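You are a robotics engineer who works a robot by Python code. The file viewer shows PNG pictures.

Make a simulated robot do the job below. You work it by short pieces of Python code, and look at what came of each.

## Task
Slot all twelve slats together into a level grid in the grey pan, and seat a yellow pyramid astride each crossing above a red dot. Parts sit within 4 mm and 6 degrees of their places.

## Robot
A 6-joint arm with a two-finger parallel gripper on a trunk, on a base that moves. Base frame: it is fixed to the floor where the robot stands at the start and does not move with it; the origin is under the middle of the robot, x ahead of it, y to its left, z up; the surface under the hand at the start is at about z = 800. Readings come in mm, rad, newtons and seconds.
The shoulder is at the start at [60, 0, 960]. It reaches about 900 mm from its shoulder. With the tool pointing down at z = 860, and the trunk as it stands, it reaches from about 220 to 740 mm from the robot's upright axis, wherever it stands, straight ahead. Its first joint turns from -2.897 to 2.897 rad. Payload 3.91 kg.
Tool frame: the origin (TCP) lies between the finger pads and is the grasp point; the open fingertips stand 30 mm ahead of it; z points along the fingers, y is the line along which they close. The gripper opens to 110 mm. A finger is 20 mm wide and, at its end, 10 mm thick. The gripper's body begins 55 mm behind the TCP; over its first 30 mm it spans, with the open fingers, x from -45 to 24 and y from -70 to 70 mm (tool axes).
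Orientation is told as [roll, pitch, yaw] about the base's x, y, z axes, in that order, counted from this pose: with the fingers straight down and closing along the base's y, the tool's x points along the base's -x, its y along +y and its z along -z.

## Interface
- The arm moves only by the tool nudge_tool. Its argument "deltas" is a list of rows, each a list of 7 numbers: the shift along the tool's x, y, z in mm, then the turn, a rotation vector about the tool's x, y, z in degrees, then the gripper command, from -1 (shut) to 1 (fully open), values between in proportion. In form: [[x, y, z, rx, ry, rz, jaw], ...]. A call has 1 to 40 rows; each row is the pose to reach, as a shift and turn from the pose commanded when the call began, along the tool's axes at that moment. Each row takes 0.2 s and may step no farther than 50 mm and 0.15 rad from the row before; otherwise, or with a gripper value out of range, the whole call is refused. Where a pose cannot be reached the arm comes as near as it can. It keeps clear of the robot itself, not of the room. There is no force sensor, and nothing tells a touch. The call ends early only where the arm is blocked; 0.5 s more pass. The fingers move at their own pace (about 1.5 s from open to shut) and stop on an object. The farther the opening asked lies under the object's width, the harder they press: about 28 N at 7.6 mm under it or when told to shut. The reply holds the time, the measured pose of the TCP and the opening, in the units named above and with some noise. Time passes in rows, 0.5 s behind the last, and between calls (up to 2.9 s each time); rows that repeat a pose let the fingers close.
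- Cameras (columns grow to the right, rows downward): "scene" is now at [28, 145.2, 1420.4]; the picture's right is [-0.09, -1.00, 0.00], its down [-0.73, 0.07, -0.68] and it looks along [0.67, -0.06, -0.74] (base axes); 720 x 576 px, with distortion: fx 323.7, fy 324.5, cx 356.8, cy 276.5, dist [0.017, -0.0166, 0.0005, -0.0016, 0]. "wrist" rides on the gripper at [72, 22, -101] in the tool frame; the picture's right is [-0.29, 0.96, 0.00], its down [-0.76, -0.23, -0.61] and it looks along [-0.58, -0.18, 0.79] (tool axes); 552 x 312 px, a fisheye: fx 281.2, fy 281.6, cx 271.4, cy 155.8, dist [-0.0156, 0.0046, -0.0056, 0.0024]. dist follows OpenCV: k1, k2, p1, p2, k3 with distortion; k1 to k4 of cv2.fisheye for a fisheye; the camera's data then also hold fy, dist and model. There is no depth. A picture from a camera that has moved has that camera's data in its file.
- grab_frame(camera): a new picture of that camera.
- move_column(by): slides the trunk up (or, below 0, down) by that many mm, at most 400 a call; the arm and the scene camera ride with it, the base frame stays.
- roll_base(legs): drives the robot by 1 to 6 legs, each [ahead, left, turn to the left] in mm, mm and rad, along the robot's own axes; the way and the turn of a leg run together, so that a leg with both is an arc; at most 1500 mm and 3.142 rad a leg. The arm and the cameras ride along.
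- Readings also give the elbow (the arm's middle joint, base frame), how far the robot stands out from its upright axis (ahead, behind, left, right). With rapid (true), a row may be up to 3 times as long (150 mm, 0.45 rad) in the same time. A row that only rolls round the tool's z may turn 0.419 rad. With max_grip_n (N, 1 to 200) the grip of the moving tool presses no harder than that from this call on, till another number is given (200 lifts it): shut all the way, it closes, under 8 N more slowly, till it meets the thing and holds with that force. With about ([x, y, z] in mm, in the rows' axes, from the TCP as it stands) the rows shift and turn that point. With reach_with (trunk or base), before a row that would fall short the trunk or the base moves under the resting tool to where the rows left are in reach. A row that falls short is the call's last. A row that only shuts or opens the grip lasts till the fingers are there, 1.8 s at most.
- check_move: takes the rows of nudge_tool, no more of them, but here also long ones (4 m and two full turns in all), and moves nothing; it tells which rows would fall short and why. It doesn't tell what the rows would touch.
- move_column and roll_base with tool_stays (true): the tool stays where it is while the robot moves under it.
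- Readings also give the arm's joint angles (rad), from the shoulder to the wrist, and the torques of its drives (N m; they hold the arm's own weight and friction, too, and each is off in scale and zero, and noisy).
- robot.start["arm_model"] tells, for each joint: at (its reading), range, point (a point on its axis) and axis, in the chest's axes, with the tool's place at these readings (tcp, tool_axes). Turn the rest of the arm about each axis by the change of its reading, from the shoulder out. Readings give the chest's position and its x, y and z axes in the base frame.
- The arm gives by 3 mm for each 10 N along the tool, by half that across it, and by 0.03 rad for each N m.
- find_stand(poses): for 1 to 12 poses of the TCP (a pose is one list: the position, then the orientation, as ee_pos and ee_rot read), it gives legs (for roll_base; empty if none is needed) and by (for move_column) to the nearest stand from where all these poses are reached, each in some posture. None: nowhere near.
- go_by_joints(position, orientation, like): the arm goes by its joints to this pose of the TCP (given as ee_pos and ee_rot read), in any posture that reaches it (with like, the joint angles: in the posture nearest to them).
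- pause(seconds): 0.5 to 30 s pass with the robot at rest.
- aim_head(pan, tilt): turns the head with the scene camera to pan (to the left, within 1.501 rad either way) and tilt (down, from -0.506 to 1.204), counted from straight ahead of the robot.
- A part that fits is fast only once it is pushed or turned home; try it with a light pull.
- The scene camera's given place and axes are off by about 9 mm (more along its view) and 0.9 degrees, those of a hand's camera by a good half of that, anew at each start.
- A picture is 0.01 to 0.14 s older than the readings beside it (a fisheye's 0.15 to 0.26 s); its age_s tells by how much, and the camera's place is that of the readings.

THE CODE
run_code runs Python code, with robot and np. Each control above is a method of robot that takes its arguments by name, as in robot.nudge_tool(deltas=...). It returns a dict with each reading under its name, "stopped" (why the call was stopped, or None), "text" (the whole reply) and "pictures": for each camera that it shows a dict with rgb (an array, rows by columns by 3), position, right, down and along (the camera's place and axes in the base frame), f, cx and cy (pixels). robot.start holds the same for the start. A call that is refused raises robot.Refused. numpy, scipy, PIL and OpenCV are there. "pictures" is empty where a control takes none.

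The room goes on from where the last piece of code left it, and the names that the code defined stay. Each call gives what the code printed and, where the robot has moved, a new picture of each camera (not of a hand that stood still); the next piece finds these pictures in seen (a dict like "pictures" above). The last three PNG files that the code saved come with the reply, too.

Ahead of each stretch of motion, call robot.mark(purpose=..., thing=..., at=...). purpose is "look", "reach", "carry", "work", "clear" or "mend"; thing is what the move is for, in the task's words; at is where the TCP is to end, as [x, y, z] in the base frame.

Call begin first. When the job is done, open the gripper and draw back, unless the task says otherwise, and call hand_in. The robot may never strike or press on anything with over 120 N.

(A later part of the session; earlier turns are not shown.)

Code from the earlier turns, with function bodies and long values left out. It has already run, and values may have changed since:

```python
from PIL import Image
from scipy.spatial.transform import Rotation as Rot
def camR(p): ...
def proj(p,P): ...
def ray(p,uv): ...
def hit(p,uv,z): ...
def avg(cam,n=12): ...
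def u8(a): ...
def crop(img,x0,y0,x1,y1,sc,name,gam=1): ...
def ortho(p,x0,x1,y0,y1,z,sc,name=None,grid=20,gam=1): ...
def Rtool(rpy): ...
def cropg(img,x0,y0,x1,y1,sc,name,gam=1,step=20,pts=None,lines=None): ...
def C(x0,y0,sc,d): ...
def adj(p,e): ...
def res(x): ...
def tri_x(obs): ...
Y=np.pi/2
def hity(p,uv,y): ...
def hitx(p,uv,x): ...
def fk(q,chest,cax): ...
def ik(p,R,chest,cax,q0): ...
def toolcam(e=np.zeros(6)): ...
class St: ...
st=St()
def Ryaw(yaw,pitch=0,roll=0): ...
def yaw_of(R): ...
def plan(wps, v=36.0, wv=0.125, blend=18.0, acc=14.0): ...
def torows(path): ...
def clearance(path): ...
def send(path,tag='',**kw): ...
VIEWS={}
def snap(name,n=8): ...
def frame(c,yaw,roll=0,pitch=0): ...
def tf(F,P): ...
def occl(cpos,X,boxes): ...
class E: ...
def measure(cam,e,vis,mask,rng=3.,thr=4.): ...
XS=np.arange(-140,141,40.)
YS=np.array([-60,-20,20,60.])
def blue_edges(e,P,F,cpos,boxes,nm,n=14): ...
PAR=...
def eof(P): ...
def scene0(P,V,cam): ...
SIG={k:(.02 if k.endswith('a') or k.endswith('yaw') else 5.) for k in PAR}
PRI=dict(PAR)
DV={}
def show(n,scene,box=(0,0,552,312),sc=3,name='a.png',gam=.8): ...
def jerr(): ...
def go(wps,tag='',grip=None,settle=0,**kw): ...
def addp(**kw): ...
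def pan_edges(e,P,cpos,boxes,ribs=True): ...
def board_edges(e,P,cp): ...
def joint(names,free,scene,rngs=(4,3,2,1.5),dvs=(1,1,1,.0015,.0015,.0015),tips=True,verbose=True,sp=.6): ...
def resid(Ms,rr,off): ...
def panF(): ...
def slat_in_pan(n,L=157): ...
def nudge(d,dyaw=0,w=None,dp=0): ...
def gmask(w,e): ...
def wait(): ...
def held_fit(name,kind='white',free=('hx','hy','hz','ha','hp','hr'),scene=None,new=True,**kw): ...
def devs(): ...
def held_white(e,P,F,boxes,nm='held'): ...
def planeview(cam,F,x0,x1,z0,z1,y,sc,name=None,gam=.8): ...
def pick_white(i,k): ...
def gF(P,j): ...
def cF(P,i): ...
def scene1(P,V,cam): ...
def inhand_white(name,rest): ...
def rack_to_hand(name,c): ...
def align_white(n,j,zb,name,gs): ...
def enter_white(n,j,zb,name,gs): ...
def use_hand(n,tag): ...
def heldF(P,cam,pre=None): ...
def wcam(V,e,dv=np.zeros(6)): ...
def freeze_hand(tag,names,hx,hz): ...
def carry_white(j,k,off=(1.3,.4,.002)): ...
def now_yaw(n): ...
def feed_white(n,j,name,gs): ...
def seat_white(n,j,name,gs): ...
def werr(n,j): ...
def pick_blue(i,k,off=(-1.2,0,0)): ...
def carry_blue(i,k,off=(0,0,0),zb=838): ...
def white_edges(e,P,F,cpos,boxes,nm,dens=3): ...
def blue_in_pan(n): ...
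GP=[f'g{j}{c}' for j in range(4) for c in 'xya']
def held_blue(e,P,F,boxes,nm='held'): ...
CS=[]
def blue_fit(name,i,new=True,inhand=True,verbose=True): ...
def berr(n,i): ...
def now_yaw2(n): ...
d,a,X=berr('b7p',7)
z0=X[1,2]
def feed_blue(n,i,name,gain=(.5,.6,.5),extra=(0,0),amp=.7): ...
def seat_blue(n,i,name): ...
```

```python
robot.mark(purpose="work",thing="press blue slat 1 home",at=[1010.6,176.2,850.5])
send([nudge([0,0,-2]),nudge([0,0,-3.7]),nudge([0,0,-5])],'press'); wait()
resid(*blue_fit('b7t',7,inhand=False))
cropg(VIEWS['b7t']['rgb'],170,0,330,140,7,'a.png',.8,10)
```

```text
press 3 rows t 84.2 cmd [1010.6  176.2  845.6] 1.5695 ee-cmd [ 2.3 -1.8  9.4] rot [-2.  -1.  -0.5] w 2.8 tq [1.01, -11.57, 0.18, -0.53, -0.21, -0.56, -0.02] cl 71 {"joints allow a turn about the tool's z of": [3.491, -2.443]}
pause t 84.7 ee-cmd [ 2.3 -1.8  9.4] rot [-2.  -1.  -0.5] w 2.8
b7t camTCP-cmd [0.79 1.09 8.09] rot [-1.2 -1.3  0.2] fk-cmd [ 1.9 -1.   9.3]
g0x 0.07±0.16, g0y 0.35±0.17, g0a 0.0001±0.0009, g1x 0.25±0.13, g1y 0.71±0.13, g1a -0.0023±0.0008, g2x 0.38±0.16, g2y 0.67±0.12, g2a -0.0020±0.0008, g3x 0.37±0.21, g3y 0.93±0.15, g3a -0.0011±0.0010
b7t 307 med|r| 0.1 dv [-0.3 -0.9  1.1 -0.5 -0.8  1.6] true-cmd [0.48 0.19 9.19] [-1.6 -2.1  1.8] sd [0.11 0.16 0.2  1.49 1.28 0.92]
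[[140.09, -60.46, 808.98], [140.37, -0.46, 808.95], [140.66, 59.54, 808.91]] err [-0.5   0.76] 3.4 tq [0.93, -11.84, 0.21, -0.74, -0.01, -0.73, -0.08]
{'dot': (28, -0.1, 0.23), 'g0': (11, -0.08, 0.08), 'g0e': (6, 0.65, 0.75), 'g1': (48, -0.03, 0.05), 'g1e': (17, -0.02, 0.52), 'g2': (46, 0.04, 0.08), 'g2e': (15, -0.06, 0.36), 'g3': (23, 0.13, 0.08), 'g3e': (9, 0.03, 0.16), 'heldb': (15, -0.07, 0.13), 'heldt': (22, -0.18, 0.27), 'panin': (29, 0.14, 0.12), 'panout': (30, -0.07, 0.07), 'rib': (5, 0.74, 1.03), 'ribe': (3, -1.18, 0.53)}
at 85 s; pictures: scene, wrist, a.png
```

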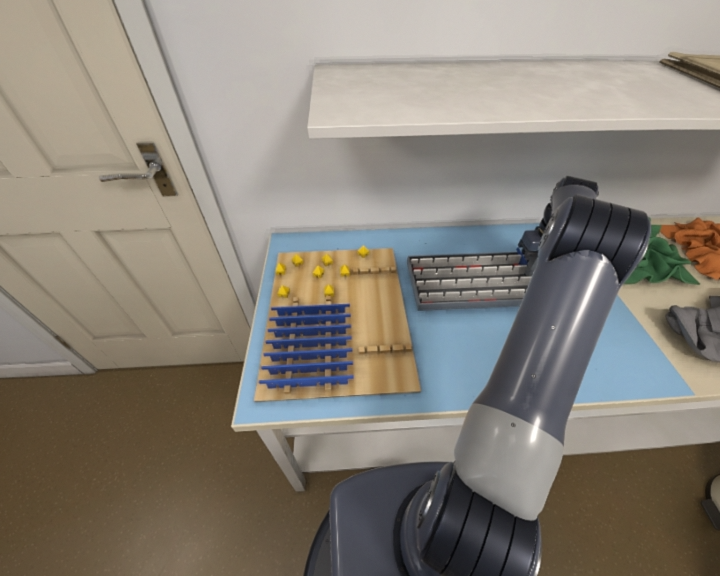

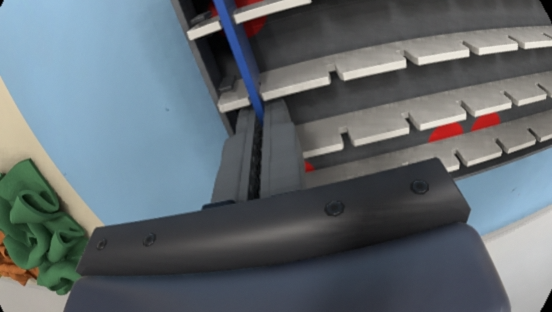

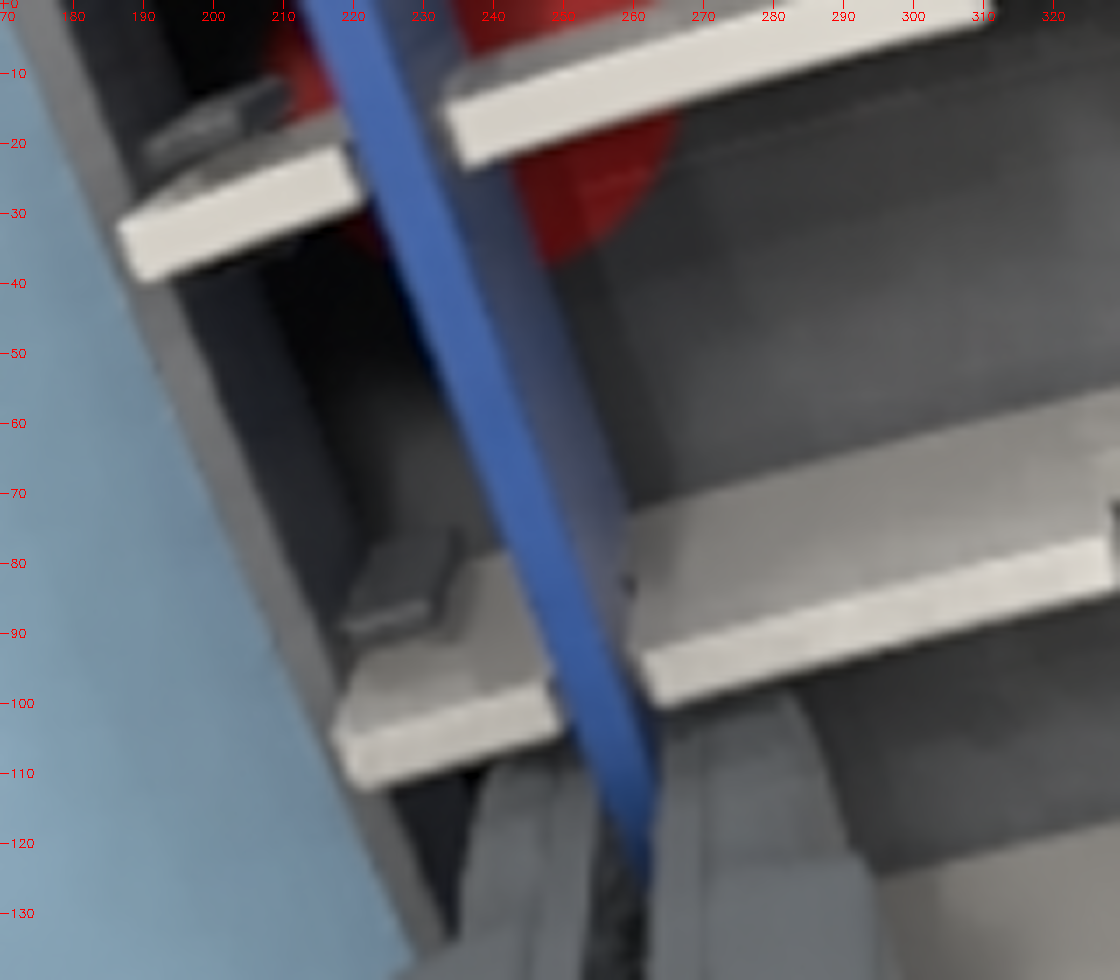

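```python
SIG.update(hz=5,hy=.08); PRI['hy']=-.05
for n in ('b7p','b7t'):
    resid(*joint([n],['hx','hy','hz','ha','hp','hr'],scene1,rngs=(2.5,2,1.5),tips=False,dvs=(2,2,2,.002,.002,.008))); print(blue_in_pan(n).round(2).tolist())
ims=[cropg(VIEWS[n]['rgb'],200,0,285,130,6,None,.7,10) for n in ('b7g','b7p','b7t')]
Image.fromarray(np.hstack(ims)).save('a.png')
```

```text
hx -2.86±0.19, hy -0.0486±0.0743, hz 18.43±0.46, ha 0.0000±0.0010, hp -0.0000±0.0029, hr 0.0003±0.0023
b7p 404 med|r| 0.16 dv [-1.2  0.6 -0.3 -1.4  1.   4.5] true-cmd [-0.38  2.41 -0.04] [-3.   1.   6.6] sd [0.1  0.1  0.18 1.19 1.04 0.66]
{'dot': (45, -0.3, 0.34), 'g0': (5, -0.0, 0.46), 'g0e': (6, -0.23, 0.13), 'g1': (53, -0.02, 0.11), 'g1e': (21, 0.02, 0.55), 'g2': (56, 0.02, 0.54), 'g2e': (17, 0.13, 0.15), 'g3': (57, 0.09, 0.1), 'g3e': (18, -0.2, 0.34), 'heldb': (16, -0.02, 0.07), 'helde': (8, -0.01, 0.25), 'heldt': (23, -0.01, 0.38), 'panin': (34, 0.04, 0.22), 'panout': (36, -0.14, 0.14), 'rib': (6, 0.09, 0.38), 'ribe': (3, -0.87, 0.14)}
[[139.96, -58.44, 835.51], [139.56, 1.57, 835.33], [139.16, 61.57, 835.15]]
hx -3.56±2.00, hy -0.0454±0.0783, hz 18.42±0.52, ha 0.0002±0.0010, hp -0.0003±0.0030, hr -0.0002±0.0023
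b7t 306 med|r| 0.09 dv [-0.3 -0.9  1.1 -0.4 -0.8  1.6] true-cmd [0.48 0.18 9.19] [-1.6 -2.2  1.8] sd [0.08 0.08 0.14 1.17 1.09 0.67]
{'dot': (28, -0.1, 0.24), 'g0': (11, -0.08, 0.09), 'g0e': (6, 0.64, 0.75), 'g1': (48, -0.03, 0.05), 'g1e': (17, -0.02, 0.52), 'g2': (46, 0.04, 0.08), 'g2e': (15, -0.04, 0.36), 'g3': (23, 0.13, 0.08), 'g3e': (9, 0.02, 0.16), 'heldb': (16, 0.01, 0.11), 'heldt': (22, -0.03, 0.2), 'panin': (29, 0.15, 0.12), 'panout': (30, -0.07, 0.07), 'rib': (4, 0.74, 0.15), 'ribe': (2, -0.8, 0.4)}
[[140.4, -59.48, 807.14], [140.65, 0.52, 807.02], [140.89, 60.51, 806.91]]
at 85 s; pictures: a.png
```

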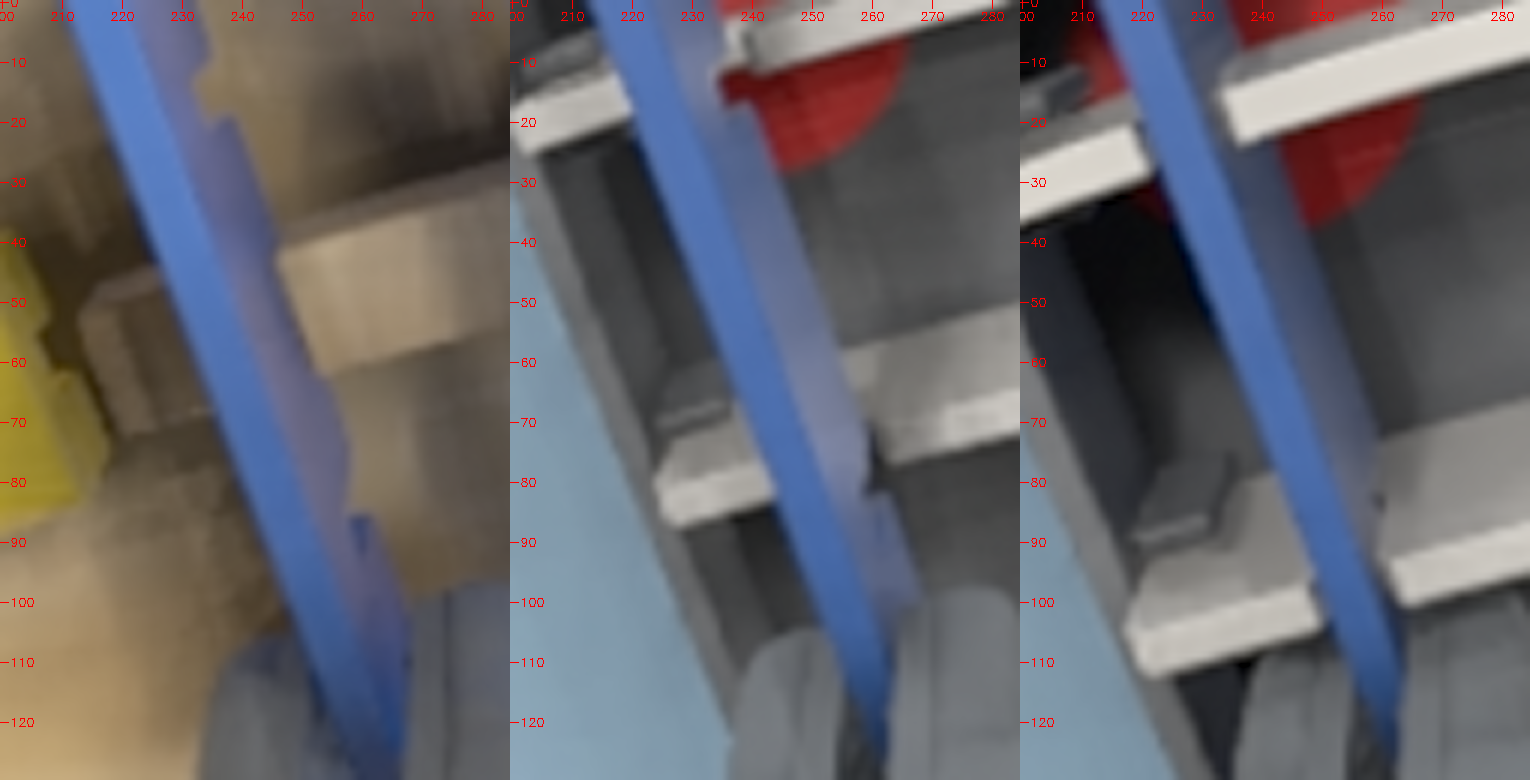

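```python
send([nudge([0,0,5]),nudge([0,0,9.2]),nudge([0,0,11.7])],'pull'); wait()
SIG.update(hz=.5); PAR['hx']=PRI['hx']=-3.1; PAR['hz']=PRI['hz']=18.4
resid(*blue_fit('b7u',7,inhand=True))
```

```text
pull 3 rows t 85.8 cmd [1010.6  176.2  857.3] 1.5695 ee-cmd [ 1.5  0.3 -1.9] rot [-6.   1.  -0.5] w 2.8 tq [-0.15, -22.39, 0.13, -6.73, 0.11, -0.15, -0.07] cl 66 {"joints allow a turn about the tool's z of": [3.491, -2.443]}
pause t 86.4 ee-cmd [ 1.8  0.1 -1.6] rot [-4.  -1.  -1.5] w 2.8
b7u camTCP-cmd [ 1.46  0.45 -1.56] rot [-1.2  0.4 -1.8] fk-cmd [ 0.2 -1.  -0.5]
hx -3.10±2.00, hy -0.0407±0.0674, hz 18.47±0.36, ha 0.0001±0.0009, hp -0.0003±0.0029, hr -0.0001±0.0023, g0x 0.06±0.16, g0y 0.36±0.17, g0a 0.0001±0.0009, g1x 0.39±0.14, g1y 0.66±0.13, g1a -0.0021±0.0008, g2x 0.41±0.15, g2y 0.64±0.12, g2a -0.0017±0.0008, g3x 0.43±0.20, g3y 0.96±0.15, g3a -0.0011±0.0010
b7u 317 med|r| 0.09 dv [-1.3 -0.   1.1 -1.5 -0.7  2.3] true-cmd [ 0.16  0.41 -0.45] [-2.7 -0.3  0.5] sd [0.11 0.16 0.2  1.5  1.3  0.92]
[[139.92, -59.77, 809.21], [140.25, 0.23, 809.03], [140.57, 60.23, 808.85]] err [-0.32  0.07] 4.1 tq [0.23, -22.8, 0.19, -6.13, 0.04, 0.03, -0.06]
{'dot': (29, -0.12, 0.27), 'g0': (11, -0.07, 0.06), 'g0e': (6, 0.57, 0.72), 'g1': (49, -0.04, 0.06), 'g1e': (18, -0.02, 0.58), 'g2': (46, 0.03, 0.08), 'g2e': (15, -0.04, 0.22), 'g3': (24, 0.13, 0.06), 'g3e': (9, 0.01, 0.11), 'heldb': (16, 0.01, 0.08), 'heldt': (23, -0.02, 0.2), 'panin': (30, 0.1, 0.1), 'panout': (31, -0.09, 0.09), 'rib': (5, 0.67, 0.29), 'ribe': (5, -1.16, 0.47)}
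at 86 s; pictures: scene, wrist
```

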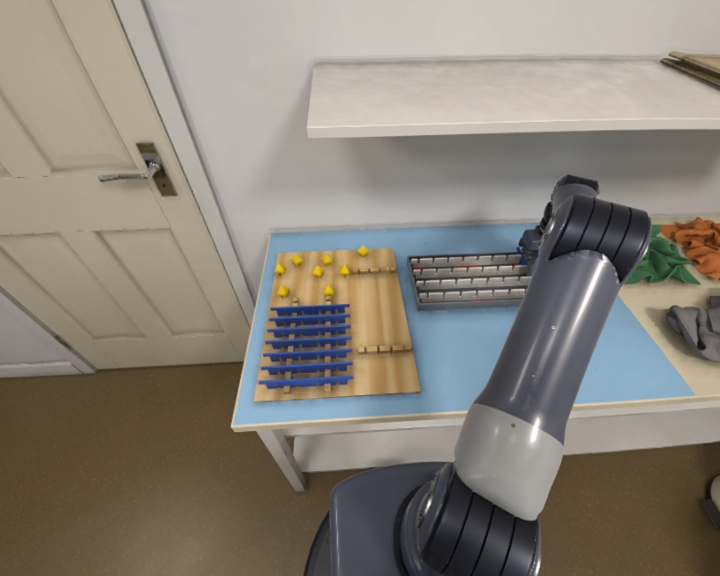

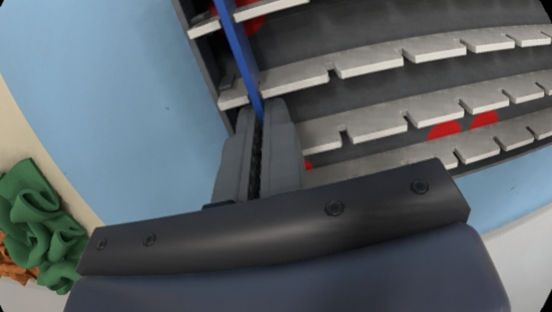

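```python
robot.mark(purpose="carry",thing="blue slat 1",at=[1010.6,176.2,854])
a=nudge([0,0,-3.3]); send([nudge([0,0,-2]),a],'set')
robot.mark(purpose="clear",thing="blue slat 1",at=[1010.6,176.2,882])
send([nudge([0,0,0],w=11.)],'release'); CS.append(7)
def get_blue(i,k,slot,offp=(2.,-.6,0),offc=(0,1.,.004)):
    pick_blue(i,k,offp); assert 2.3<st.r['width']<4.5
    n=f'b{i}g'; V=snap(n,6); V.update(whites=[],blues=list(range(i+1)),w=6,nopan=True)
    joint([n],[],scene1,rngs=(6,4,3,2),tips=False,dvs=(2,2,2,.003,.003,.008))
    rack_to_hand(n,[PAR[f'b{i}x'],PAR[f'b{i}y'],PAR['bz']])
    carry_blue(slot,k,offc,zb=839.5)
    SIG.update(hz=3,hx=1.5); o=blue_fit(f'b{i}p',slot); PRI.update(hx=PAR['hx'],hz=PAR['hz']); resid(*o)
get_blue(6,2,6)
```

```text
set 2 rows t 87.0 cmd [1010.6  176.2  854. ] 1.5695 ee-cmd [2.8 1.5 0.5] rot [-3.  -2.  -0.5] w 2.8 tq [0.12, -21.53, 0.15, -6.12, -0.04, -0.36, -0.02] cl 68 {"joints allow a turn about the tool's z of": [3.491, -2.443]}
release 1 rows t 87.6 cmd [1010.6  176.2  854. ] 1.5695 ee-cmd [ 2.8  1.6 -0.5] rot [-3.   0.  -0.5] w 11.0 tq [0.11, -22.22, 0.19, -6.46, -0.01, 0.1, -0.01] cl 68 {"joints allow a turn about the tool's z of": [3.491, -2.443]}
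to b6 20 rows t 92.7 cmd [448.   97.6 849.5] -3.1361 ee-cmd [ 0.1 -0.1 -2.2] rot [-3. -3. -2.] w 3.2 tq [0.73, -17.21, 0.17, -6.17, -0.05, -0.26, -0.09] cl 40 {"joints allow a turn about the tool's z of": [4.014, -1.92]}
b6g camTCP-cmd [-1.76 -0.07 -1.92] rot [-4.  -1.8 -1.8] fk-cmd [ 0.4 -0.5 -1.1]
b6g 114 med|r| 0.3 dv [ 2.3 -0.1  0.5  1.6 -0.1 -1.5] true-cmd [ 0.54 -0.13 -1.42] [-2.4 -2.  -3.4] sd [0.7  0.08 0.13 0.79 2.08 1.89]
in hand [ 1.43  0.43 14.59]
carry 18 rows t 97.2 cmd [970.7 179.5 883.6] 1.5716 ee-cmd [ 0.4 -2.3 -1.9] rot [-2.  -5.   1.4] w 3.1 tq [0.26, -22.04, 0.17, -6.04, 0.06, -0.06, -0.1] cl 31 {"joints allow a turn about the tool's z of": [3.491, -2.443]}
pause t 97.7 ee-cmd [ 0.3 -2.2 -1.6] rot [ 0.  -5.   1.4] w 3.1
b6p camTCP-cmd [ 0.32 -0.03 -1.23] rot [ 0.8 -4.7  0.5] fk-cmd [-0.4 -2.5 -0.7]
hx 1.83±0.18, hy -0.0688±0.0736, hz 13.89±0.43, ha 0.0001±0.0010, hp -0.0002±0.0029, hr -0.0002±0.0023, g0x -0.05±0.17, g0y 0.47±0.16, g0a 0.0002±0.0009, g1x 0.37±0.16, g1y 0.69±0.12, g1a -0.0015±0.0007, g2x 0.36±0.15, g2y 0.59±0.11, g2a -0.0013±0.0007, g3x 0.41±0.16, g3y 0.83±0.11, g3a -0.0014±0.0008
b6p 478 med|r| 0.11 dv [-0.8 -1.4  0.5 -1.3  1.   0.6] true-cmd [-0.43 -1.45 -0.68] [-0.5 -3.6  1.1] sd [0.13 0.15 0.14 1.51 0.96 0.66]
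[[99.68, -62.88, 839.76], [99.85, -2.88, 839.72], [100.02, 57.12, 839.67]] err [0.14 3.18] 1.1 tq [0.15, -21.83, 0.16, -6.26, 0.07, 0.02, -0.05]
{'c7': (15, 1.53, 1.09), 'dot': (55, -0.24, 0.25), 'g0': (17, 0.03, 0.17), 'g0e': (9, -0.07, 0.84), 'g1': (65, -0.02, 0.08), 'g1e': (23, -0.15, 0.71), 'g2': (60, 0.03, 0.08), 'g2e': (18, -0.08, 0.38), 'g3': (57, 0.11, 0.08), 'g3e': (18, 0.01, 0.18), 'heldb': (16, 0.03, 0.13), 'helde': (8, -0.01, 0.16), 'heldt': (22, 0.04, 0.3), 'panin': (37, 0.11, 0.18), 'panout': (39, -0.08, 0.1), 'rib': (13, 0.64, 0.78), 'ribe': (6, -0.6, 0.3)}
at 98 s; pictures: scene, wrist
```

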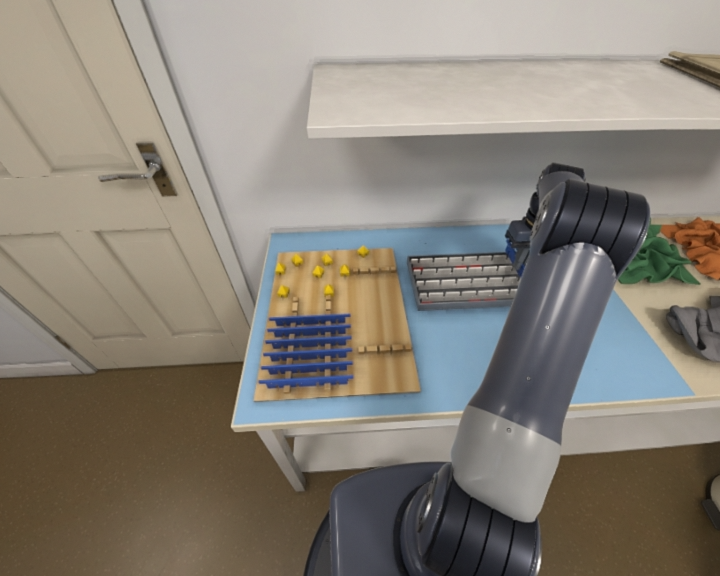

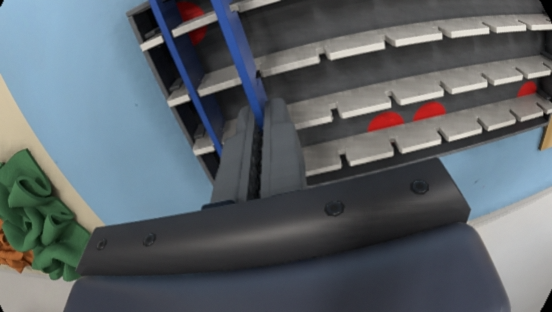

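```python
SIG['c7x']=.4; PRI['c7x']=.4; SIG['c7a']=.004
resid(*joint(['b6p'],['c7x','c7a','c7z','c7p','bt'],scene1,rngs=(3,2,1.5),tips=False,dvs=(2,2,2,.002,.002,.008)))
show('b6p',scene1,(115,0,255,185),7,gam=.7)
cam=wcam(VIEWS['b6p'],eof(PAR),DV['b6p']); F=frame(tf(panF(),[139.6+.4,0,PAR['gz']]),Y+PAR['pyaw'])
planeview(cam,F,-90,70,-36,10,2.0,8,'b.png',.6)
```

```text
c7x 0.54±0.36, c7a -0.0005±0.0037, c7z 1.55±0.88, c7p -0.0043±0.0099, bt 4.17±0.16
b6p 488 med|r| 0.11 dv [-0.7 -1.4  0.6 -1.5  1.2  0.7] true-cmd [-0.39 -1.45 -0.67] [-0.7 -3.5  1.2] sd [0.1  0.07 0.11 1.09 0.84 0.49]
{'c7': (27, 0.01, 0.2), 'dot': (55, -0.23, 0.24), 'g0': (17, 0.02, 0.18), 'g0e': (8, -0.11, 0.76), 'g1': (65, -0.01, 0.08), 'g1e': (22, -0.14, 0.64), 'g2': (60, 0.04, 0.08), 'g2e': (18, -0.11, 0.36), 'g3': (57, 0.1, 0.07), 'g3e': (18, 0.0, 0.18), 'heldb': (16, 0.04, 0.13), 'helde': (8, -0.01, 0.16), 'heldt': (22, 0.04, 0.3), 'panin': (37, 0.1, 0.18), 'panout': (39, -0.09, 0.11), 'rib': (13, 0.63, 0.79), 'ribe': (6, -0.61, 0.3)}
at 98 s; pictures: a.png, b.png
```

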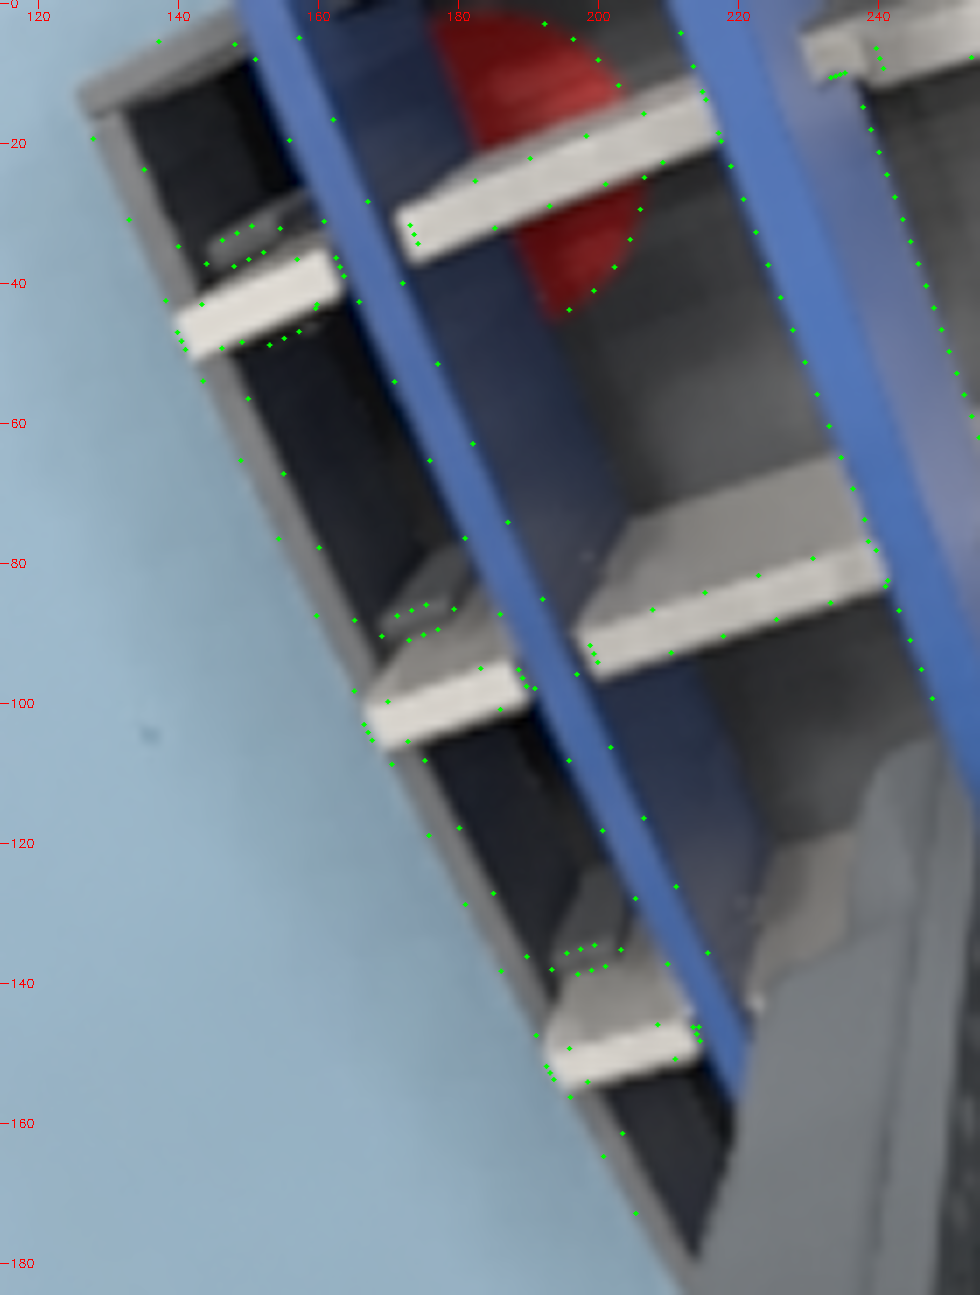

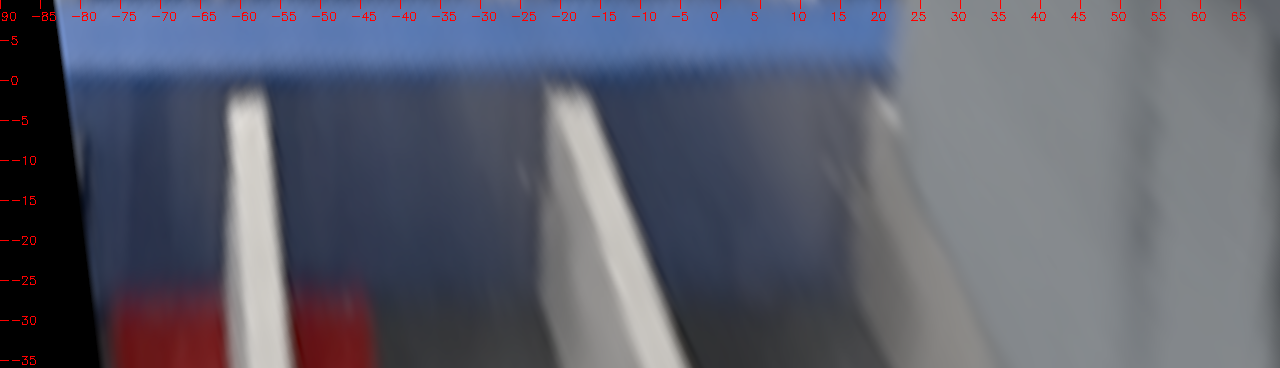

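```python
def align_blue(n,i,name,gain=(.8,.8,.7)):
    d,a,X=berr(n,i); z0=X[1,2]; d=d*gain[:2]; a*=gain[2]; dz=829.5-z0
    send([nudge([*d*.7,-.8],a*.7),nudge([*d,dz*.35],a),nudge([*d,dz*.75],a),nudge([*d,dz],a)],'align'); wait()
    return blue_fit(name,i,inhand=False,verbose=True)
align_blue('b6p',6,'b6q')
d,a,X=berr('b6q',6)
if np.abs(d).max()<1.8: resid(*feed_blue('b6q',6,'b6r',gain=(.6,.6,.5)))
```

```text
align 4 rows t 98.8 cmd [970.7 182.1 873.4] 1.5722 ee-cmd [ 2.  -2.1 -2.3] rot [-2.  -5.   0.8] w 3.1 tq [0.49, -21.89, 0.2, -6.02, 0.05, -0.02, -0.07] cl 44 {"joints allow a turn about the tool's z of": [3.491, -2.443]}
pause t 99.3 ee-cmd [ 2.  -2.1 -2. ] rot [ 0.  -5.   0.8] w 3.1
b6q camTCP-cmd [ 1.67 -0.2  -2.01] rot [ 0.1 -2.1  1.4] fk-cmd [ 0.8 -2.8  0. ]
g0x 0.16±0.19, g0y 0.58±0.15, g0a 0.0003±0.0009, g1x 0.44±0.14, g1y 0.71±0.11, g1a -0.0010±0.0007, g2x 0.31±0.15, g2y 0.59±0.11, g2a -0.0010±0.0007, g3x 0.42±0.18, g3y 0.77±0.12, g3a -0.0017±0.0009
b6q 452 med|r| 0.11 dv [-1.4 -1.3  1.1 -1.  -0.4  0.2] true-cmd [ 0.24 -1.55 -0.93] [-0.9 -2.5  1.5] sd [0.11 0.13 0.13 1.46 0.92 0.63]
[[100.47, -60.45, 829.31], [100.57, -0.45, 829.24], [100.68, 59.55, 829.17]] err [-0.52  0.75] 1.0 tq [0.19, -22.04, 0.15, -6.32, 0.04, 0.05, -0.06]
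corr [-0.31  0.45] 0.5
feed 8 rows t 101.3 cmd [970.4 182.5 859.1] 1.5727 ee-cmd [ 1.3 -1.1 -0.6] rot [ 0.  -5.   0.3] w 3.1 tq [-0.02, -21.41, 0.13, -6.4, 0.05, 0.12, -0.02] cl 51 {"joints allow a turn about the tool's z of": [3.491, -2.443]}
pause t 101.8 ee-cmd [ 1.2 -0.9 -0.7] rot [ 0.  -5.   0.3] w 3.1
b6r camTCP-cmd [ 1.58  0.4  -1.52] rot [ 0.8 -2.1  0.8] fk-cmd [ 0.2 -2.3 -0.3]
g0x 0.50±0.15, g0y 0.66±0.15, g0a 0.0004±0.0009, g1x 0.50±0.13, g1y 0.69±0.12, g1a -0.0005±0.0007, g2x 0.35±0.15, g2y 0.65±0.11, g2a -0.0009±0.0008, g3x 0.40±0.21, g3y 0.80±0.15, g3a -0.0018±0.0010
b6r 410 med|r| 0.13 dv [-1.  -2.   0.7 -0.6  0.3  0.2] true-cmd [ 0.54 -1.62 -0.8 ] [ 0.2 -1.8  1.1] sd [0.11 0.11 0.12 1.42 0.97 0.7 ]
[[100.42, -60.03, 815.13], [100.52, -0.04, 815.13], [100.62, 59.96, 815.12]] err [-0.37  0.34] 2.2 tq [0.27, -21.79, 0.15, -6.13, 0.05, 0.02, -0.06]
{'c7': (27, -0.19, 0.45), 'dot': (43, -0.22, 0.24), 'g0': (17, -0.04, 0.15), 'g0e': (9, 0.24, 0.83), 'g1': (60, -0.04, 0.07), 'g1e': (21, 0.22, 0.73), 'g2': (50, 0.02, 0.07), 'g2e': (18, -0.16, 0.42), 'g3': (24, 0.16, 0.06), 'g3e': (9, 0.13, 0.16), 'heldb': (16, -0.02, 0.07), 'heldt': (22, 0.01, 0.26), 'panin': (34, 0.11, 0.18), 'panout': (39, -0.04, 0.18), 'rib': (14, 0.56, 0.55), 'ribe': (7, -0.53, 0.35)}
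at 102 s; pictures: scene, wrist
```

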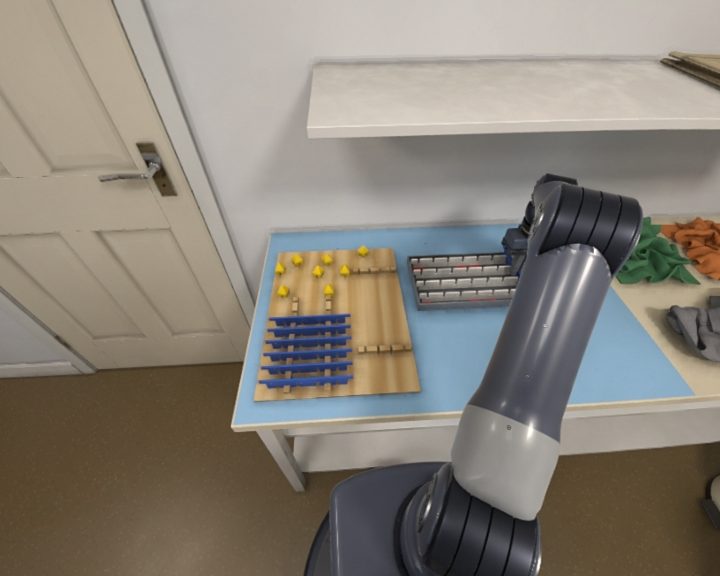

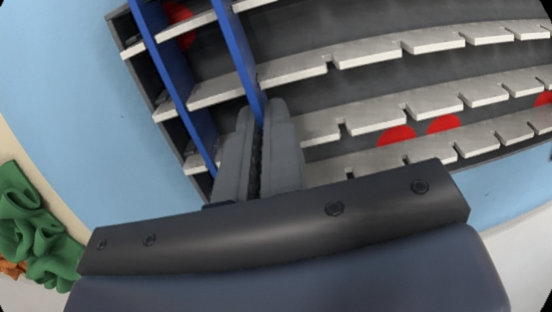

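```python
def seat_blue(n,i,name,zb=803.5):
    d,a,X=berr(n,i)
    go([nudge([d[0]*.3,d[1]*.3,zb-X[1,2]],a*.3)+(6,)],'seat'); wait()
    return blue_fit(name,i,inhand=False)
resid(*seat_blue('b6r',6,'b6s'))
SIG['c7x']=1
resid(*joint(['b7t','b6p','b6q','b6r','b6s'][1:],['c7x','c7a','c7z','c7p','bt','gz'],scene1,rngs=(2,1.5),tips=False,dvs=(2,2,2,.002,.002,.008)))
```

```text
seat 3 rows t 102.7 cmd [970.3 182.6 847.5] 1.5734 ee-cmd [ 1.6 -1.3  1.4] rot [-3.  -5.  -0.4] w 3.1 tq [-0.23, -20.24, 0.12, -5.05, 0.24, -0.63, -0.1] cl 60 {"joints allow a turn about the tool's z of": [3.491, -2.443]}
pause t 103.2 ee-cmd [ 1.6 -1.3  1.4] rot [-3.  -5.  -0.4] w 3.1
b6s camTCP-cmd [1.08 0.27 1.96] rot [-1.5 -2.5 -0.4] fk-cmd [-0.  -1.4  2.3]
g0x 0.63±0.13, g0y 0.70±0.14, g0a 0.0004±0.0009, g1x 0.57±0.13, g1y 0.68±0.12, g1a -0.0001±0.0007, g2x 0.41±0.15, g2y 0.67±0.11, g2a -0.0007±0.0008, g3x 0.37±0.20, g3y 0.84±0.15, g3a -0.0018±0.0010
b6s 388 med|r| 0.12 dv [-1.  -1.  -0.3 -0.6  0.8  0.8] true-cmd [ 0.06 -0.76  1.7 ] [-2.1 -1.7  0.4] sd [0.1  0.1  0.11 1.37 0.96 0.7 ]
[[99.84, -59.16, 806.15], [99.94, 0.84, 806.01], [100.04, 60.84, 805.87]] err [ 0.27 -0.54] 2.9 tq [-0.08, -20.28, 0.12, -5.39, 0.23, -0.43, -0.08]
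{'c7': (27, -0.16, 0.4), 'dot': (38, -0.24, 0.29), 'g0': (17, -0.02, 0.14), 'g0e': (6, 0.05, 0.04), 'g1': (57, -0.06, 0.08), 'g1e': (21, 0.16, 0.81), 'g2': (50, 0.03, 0.06), 'g2e': (15, -0.17, 0.43), 'g3': (21, 0.12, 0.07), 'g3e': (9, 0.07, 0.13), 'heldb': (16, -0.04, 0.09), 'heldt': (22, 0.06, 0.16), 'panin': (33, 0.09, 0.2), 'panout': (36, -0.08, 0.2), 'rib': (14, 0.29, 0.65), 'ribe': (6, -0.71, 0.13)}
c7x 1.58±0.43, c7a 0.0000±0.0036, c7z -0.82±0.86, c7p -0.0046±0.0075, bt 4.24±0.08, gz 834.39±0.06
b6p 492 med|r| 0.12 dv [-0.6 -1.3  0.3 -0.7  2.   2. ] true-cmd [-0.27 -1.31 -0.9 ] [ 0.1 -2.6  2.5] sd 
b6q 453 med|r| 0.11 dv [-1.3 -1.3  0.9  0.2  0.3  1. ] true-cmd [ 0.34 -1.48 -1.12] [ 0.3 -1.9  2.3] sd 
b6r 411 med|r| 0.11 dv [-1.  -2.   0.6  0.2  0.5  0.6] true-cmd [ 0.57 -1.6  -0.92] [ 1.  -1.6  1.4] sd 
b6s 385 med|r| 0.1 dv [-1.1 -1.  -0.4  0.1  0.5  0.5] true-cmd [-0.01 -0.77  1.59] [-1.4 -2.   0.1] sd 
{'c7': (27, 0.02, 0.21), 'dot': (56, -0.24, 0.26), 'g0': (17, -0.06, 0.16), 'g0e': (9, -1.04, 0.84), 'g1': (65, 0.01, 0.09), 'g1e': (23, -0.05, 0.73), 'g2': (60, 0.04, 0.1), 'g2e': (18, -0.13, 0.39), 'g3': (57, 0.12, 0.07), 'g3e': (18, -0.01, 0.21), 'heldb': (16, 0.04, 0.13), 'helde': (8, -0.01, 0.16), 'heldt': (22, 0.04, 0.3), 'panin': (38, 0.15, 0.22), 'panout': (39, -0.03, 0.1), 'rib': (13, 0.5, 0.6), 'ribe': (6, -0.61, 0.27)}
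{'c7': (27, -0.05, 0.22), 'dot': (54, -0.22, 0.23), 'g0': (16, -0.02, 0.13), 'g0e': (9, -0.24, 0.84), 'g1': (64, -0.03, 0.08), 'g1e': (21, 0.06, 0.64), 'g2': (55, 0.02, 0.1), 'g2e': (18, -0.07, 0.37), 'g3': (43, 0.11, 0.07), 'g3e': (11, 0.03, 0.19), 'heldb': (16, -0.01, 0.11), 'heldt': (22, 0.02, 0.32), 'panin': (37, 0.16, 0.12), 'panout': (41, -0.04, 0.18), 'rib': (13, 0.25, 0.53), 'ribe': (6, -0.81, 0.31)}
{'c7': (27, 0.03, 0.21), 'dot': (45, -0.21, 0.27), 'g0': (17, -0.06, 0.14), 'g0e': (7, 0.05, 0.6), 'g1': (60, -0.04, 0.07), 'g1e': (21, 0.19, 0.77), 'g2': (50, 0.03, 0.07), 'g2e': (18, -0.09, 0.47), 'g3': (25, 0.17, 0.06), 'g3e': (9, 0.15, 0.18), 'heldb': (16, -0.02, 0.07), 'heldt': (22, 0.01, 0.26), 'panin': (35, 0.14, 0.16), 'panout': (38, -0.01, 0.18), 'rib': (14, 0.5, 0.53), 'ribe': (7, -0.62, 0.3)}
{'c7': (27, -0.01, 0.18), 'dot': (38, -0.2, 0.27), 'g0': (16, -0.03, 0.12), 'g0e': (6, -0.18, 0.05), 'g1': (57, -0.06, 0.08), 'g1e': (19, 0.14, 0.74), 'g2': (50, 0.03, 0.07), 'g2e': (15, -0.12, 0.48), 'g3': (21, 0.12, 0.07), 'g3e': (9, 0.09, 0.12), 'heldb': (16, -0.04, 0.09), 'heldt': (22, 0.06, 0.16), 'panin': (34, 0.13, 0.16), 'panout': (36, -0.0, 0.17), 'rib': (13, 0.36, 0.57), 'ribe': (6, -0.81, 0.22)}
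at 103 s; pictures: scene, wrist
```

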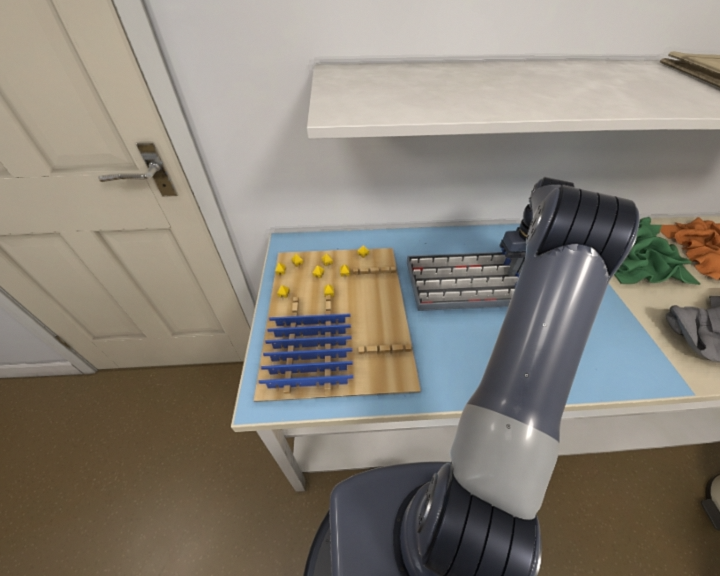

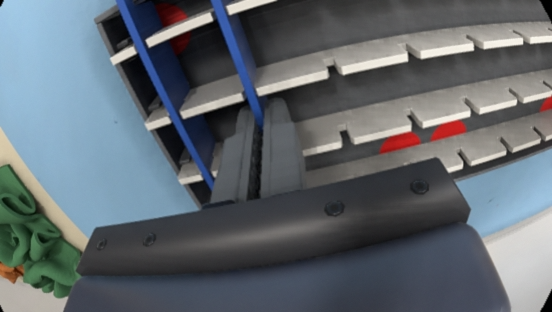

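```python
def release_blue(i,k):
    robot.mark(purpose="clear",thing=f"blue slat {k}",at=[*st.p[:2].round(1),882])
    send([nudge([0,0,0],w=11.)],'release'); CS.append(i)
    PAR[f'c{i}x']=PRI[f'c{i}x']=.5
PAR['c7x']=1.; PAR['c7z']=.4
release_blue(6,2)
get_blue(5,3,5,offp=(1.3,-.4,0),offc=(0,0,.003))
```

```text
release 1 rows t 103.8 cmd [970.3 182.6 847.5] 1.5734 ee-cmd [ 1.1 -1.8 -0.2] rot [-8.  -3.  -1.4] w 11.3 tq [0.43, -22.39, 0.16, -5.75, 0.08, -0.06, -0.07] cl 64 {"joints allow a turn about the tool's z of": [3.491, -2.443]}
to b5 20 rows t 108.5 cmd [448.9  67.4 849.5] -3.1357 ee-cmd [-1.   0.8  0.3] rot [ 1.  -4.  -1.3] w 3.0 tq [0.28, -16.06, 0.15, -4.85, 0.03, 0.04, -0.06] cl 39 {"joints allow a turn about the tool's z of": [4.014, -1.92]}
b5g camTCP-cmd [-0.84  1.67  1.06] rot [-1.9 -1.3 -5.3] fk-cmd [-0.3 -0.7  0.8]
b5g 94 med|r| 0.17 dv [ 0.5 -1.8 -0.6  2.2 -0.6  4. ] true-cmd [-0.35 -0.09  0.44] [ 0.3 -1.9 -1.3] sd [0.75 0.07 0.13 0.87 2.08 1.64]
in hand [ 1.61  0.32 16.46]
carry 17 rows t 112.4 cmd [930.8 180.5 885.5] 1.5726 ee-cmd [ 0.8 -0.   0.3] rot [-3.  -0.   0.4] w 2.9 tq [-0.07, -21.24, 0.17, -5.9, 0.05, -0.07, -0.09] cl 30 {"joints allow a turn about the tool's z of": [3.316, -2.443]}
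pause t 112.9 ee-cmd [ 0.7 -0.   0.3] rot [-3.  -0.   2.4] w 2.9
b5p camTCP-cmd [1.46 0.6  0.46] rot [-3.6  0.7 -1.8] fk-cmd [ 0.2 -1.6  1.2]
hx 1.36±0.18, hy -0.0405±0.0735, hz 15.59±0.44, ha -0.0001±0.0010, hp 0.0002±0.0029, hr 0.0001±0.0023, g0x 0.59±0.15, g0y 0.63±0.13, g0a 0.0002±0.0009, g1x 0.55±0.14, g1y 0.66±0.09, g1a -0.0003±0.0006, g2x 0.41±0.14, g2y 0.63±0.09, g2a -0.0005±0.0007, g3x 0.43±0.15, g3y 0.73±0.11, g3a -0.0019±0.0008
b5p 630 med|r| 0.11 dv [-1.7 -1.5  0.1  0.5  2.1  1.4] true-cmd [-0.21 -0.88  0.61] [-3.1  2.8 -0.4] sd [0.11 0.12 0.09 1.22 0.69 0.5 ]
[[59.67, -60.75, 841.35], [59.88, -0.75, 841.17], [60.09, 59.25, 840.99]] err [0.44 1.05] 4.3 tq [0.22, -20.91, 0.14, -6.13, 0.05, 0.04, -0.06]
{'c6': (26, -0.11, 0.18), 'c7': (42, 0.06, 0.31), 'c7e': (2, -0.1, 0.08), 'dot': (70, -0.17, 0.25), 'g0': (26, 0.03, 0.17), 'g0e': (12, -0.17, 0.57), 'g1': (76, -0.03, 0.17), 'g1e': (27, 0.29, 0.61), 'g2': (64, 0.06, 0.08), 'g2e': (24, -0.04, 0.39), 'g3': (54, 0.12, 0.08), 'g3e': (24, -0.06, 0.37), 'heldb': (16, 0.02, 0.15), 'helde': (8, 0.02, 0.13), 'heldt': (22, 0.01, 0.36), 'panin': (50, 0.02, 0.3), 'panout': (44, -0.02, 0.2), 'rib': (28, 0.2, 0.73), 'ribe': (15, -0.48, 0.37)}
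at 113 s; pictures: scene, wrist
```

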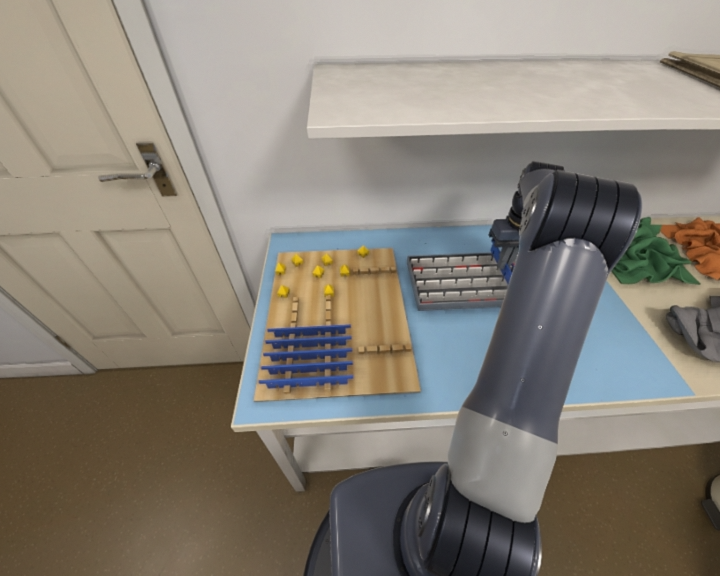

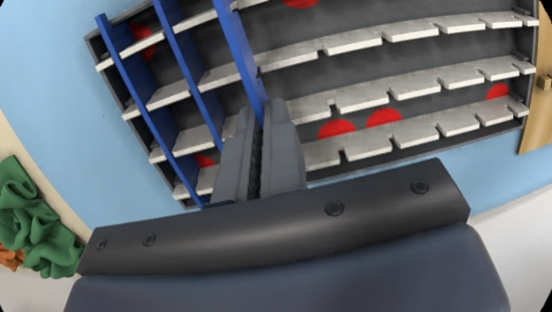

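```python
def insert_blue(n,i,gain=(.7,.7,.6),amp=.6):
    d,a,X=berr(n,i); z0=X[1,2]; d=d*gain[:2]; a*=gain[2]; print('corr',d.round(2),round(a*1e3,1)); p0=st.p.copy(); dz0=st.r['ee_pos'][2]-st.p[2]
    seq=[(0,0,839),(0,0,835),(0,0,830.5),(0,.6,826.8),(0,-.6,823.5),(1,0,821),(0,1,819.4),(-1,0,818.2),(0,-1,817),(0,0,814.5)]
    seq=[s_ for s_ in seq if s_[2]<z0-.5]
    send([nudge([d[0]+amp*x,d[1]+amp*y,z-z0],a) for x,y,z in seq],'feed')
    e_,rv_,tq=devs()
    if e_[2]>2.2 or max(abs(rv_[0]),abs(rv_[1]))>9.5: print('HELD UP'); wait(); return False
    go([nudge([0,0,804.3-814.5])+(6,)],'seat'); e_,rv_,tq=devs()
    V=snap(n+'s',8); V.update(whites=[],blues=[],gs=[0,1,2,3],cs=list(CS),noboard=True,held='blue'); DV[n+'s']=np.array([0,0,0,0,0,.002])
    SIG.update(hz=1.5,hx=.3); blue_fit(n+'s',i,new=False,verbose=False); X=blue_in_pan(n+'s'); print('in hand',round(PAR['hx'],2),round(PAR['hz'],2),round(PAR['hp'],4))
    return e_[2]<3.6 and X[1,2]<807.8
ok=insert_blue('b5p',5); print(ok)
```

```text
corr [0.31 0.74] 2.6
feed 10 rows t 115.3 cmd [931.1 181.3 858.8] 1.5752 ee-cmd [ 2.2 -1.1 -0.1] rot [-4.   2.  -0.2] w 2.9 tq [0.16, -20.82, 0.19, -6.32, -0.04, 0.06, -0.06] cl 39 {"joints allow a turn about the tool's z of": [3.491, -2.443]}
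seat 2 rows t 115.8 cmd [931.1 181.3 848.6] 1.5752 ee-cmd [ 1.5 -1.6  2.2] rot [-3.  -0.  -0.2] w 2.9 tq [0.59, -17.73, 0.15, -4.51, -0.02, -0.27, -0.08] cl 55 {"joints allow a turn about the tool's z of": [3.491, -2.443]}
b5ps camTCP-cmd [ 1.23 -1.01  2.19] rot [-4.8 -0.7 -2.2] fk-cmd [ 1.  -2.8  3.1]
[[60.63, -60.78, 810.97], [60.82, -0.79, 810.72], [61.01, 59.21, 810.47]] err [-0.43  0.91] 4.2 tq [0.59, -17.73, 0.15, -4.51, -0.02, -0.27, -0.08]
in hand 1.36 15.62 -0.0
False
at 116 s; pictures: scene, wrist
```

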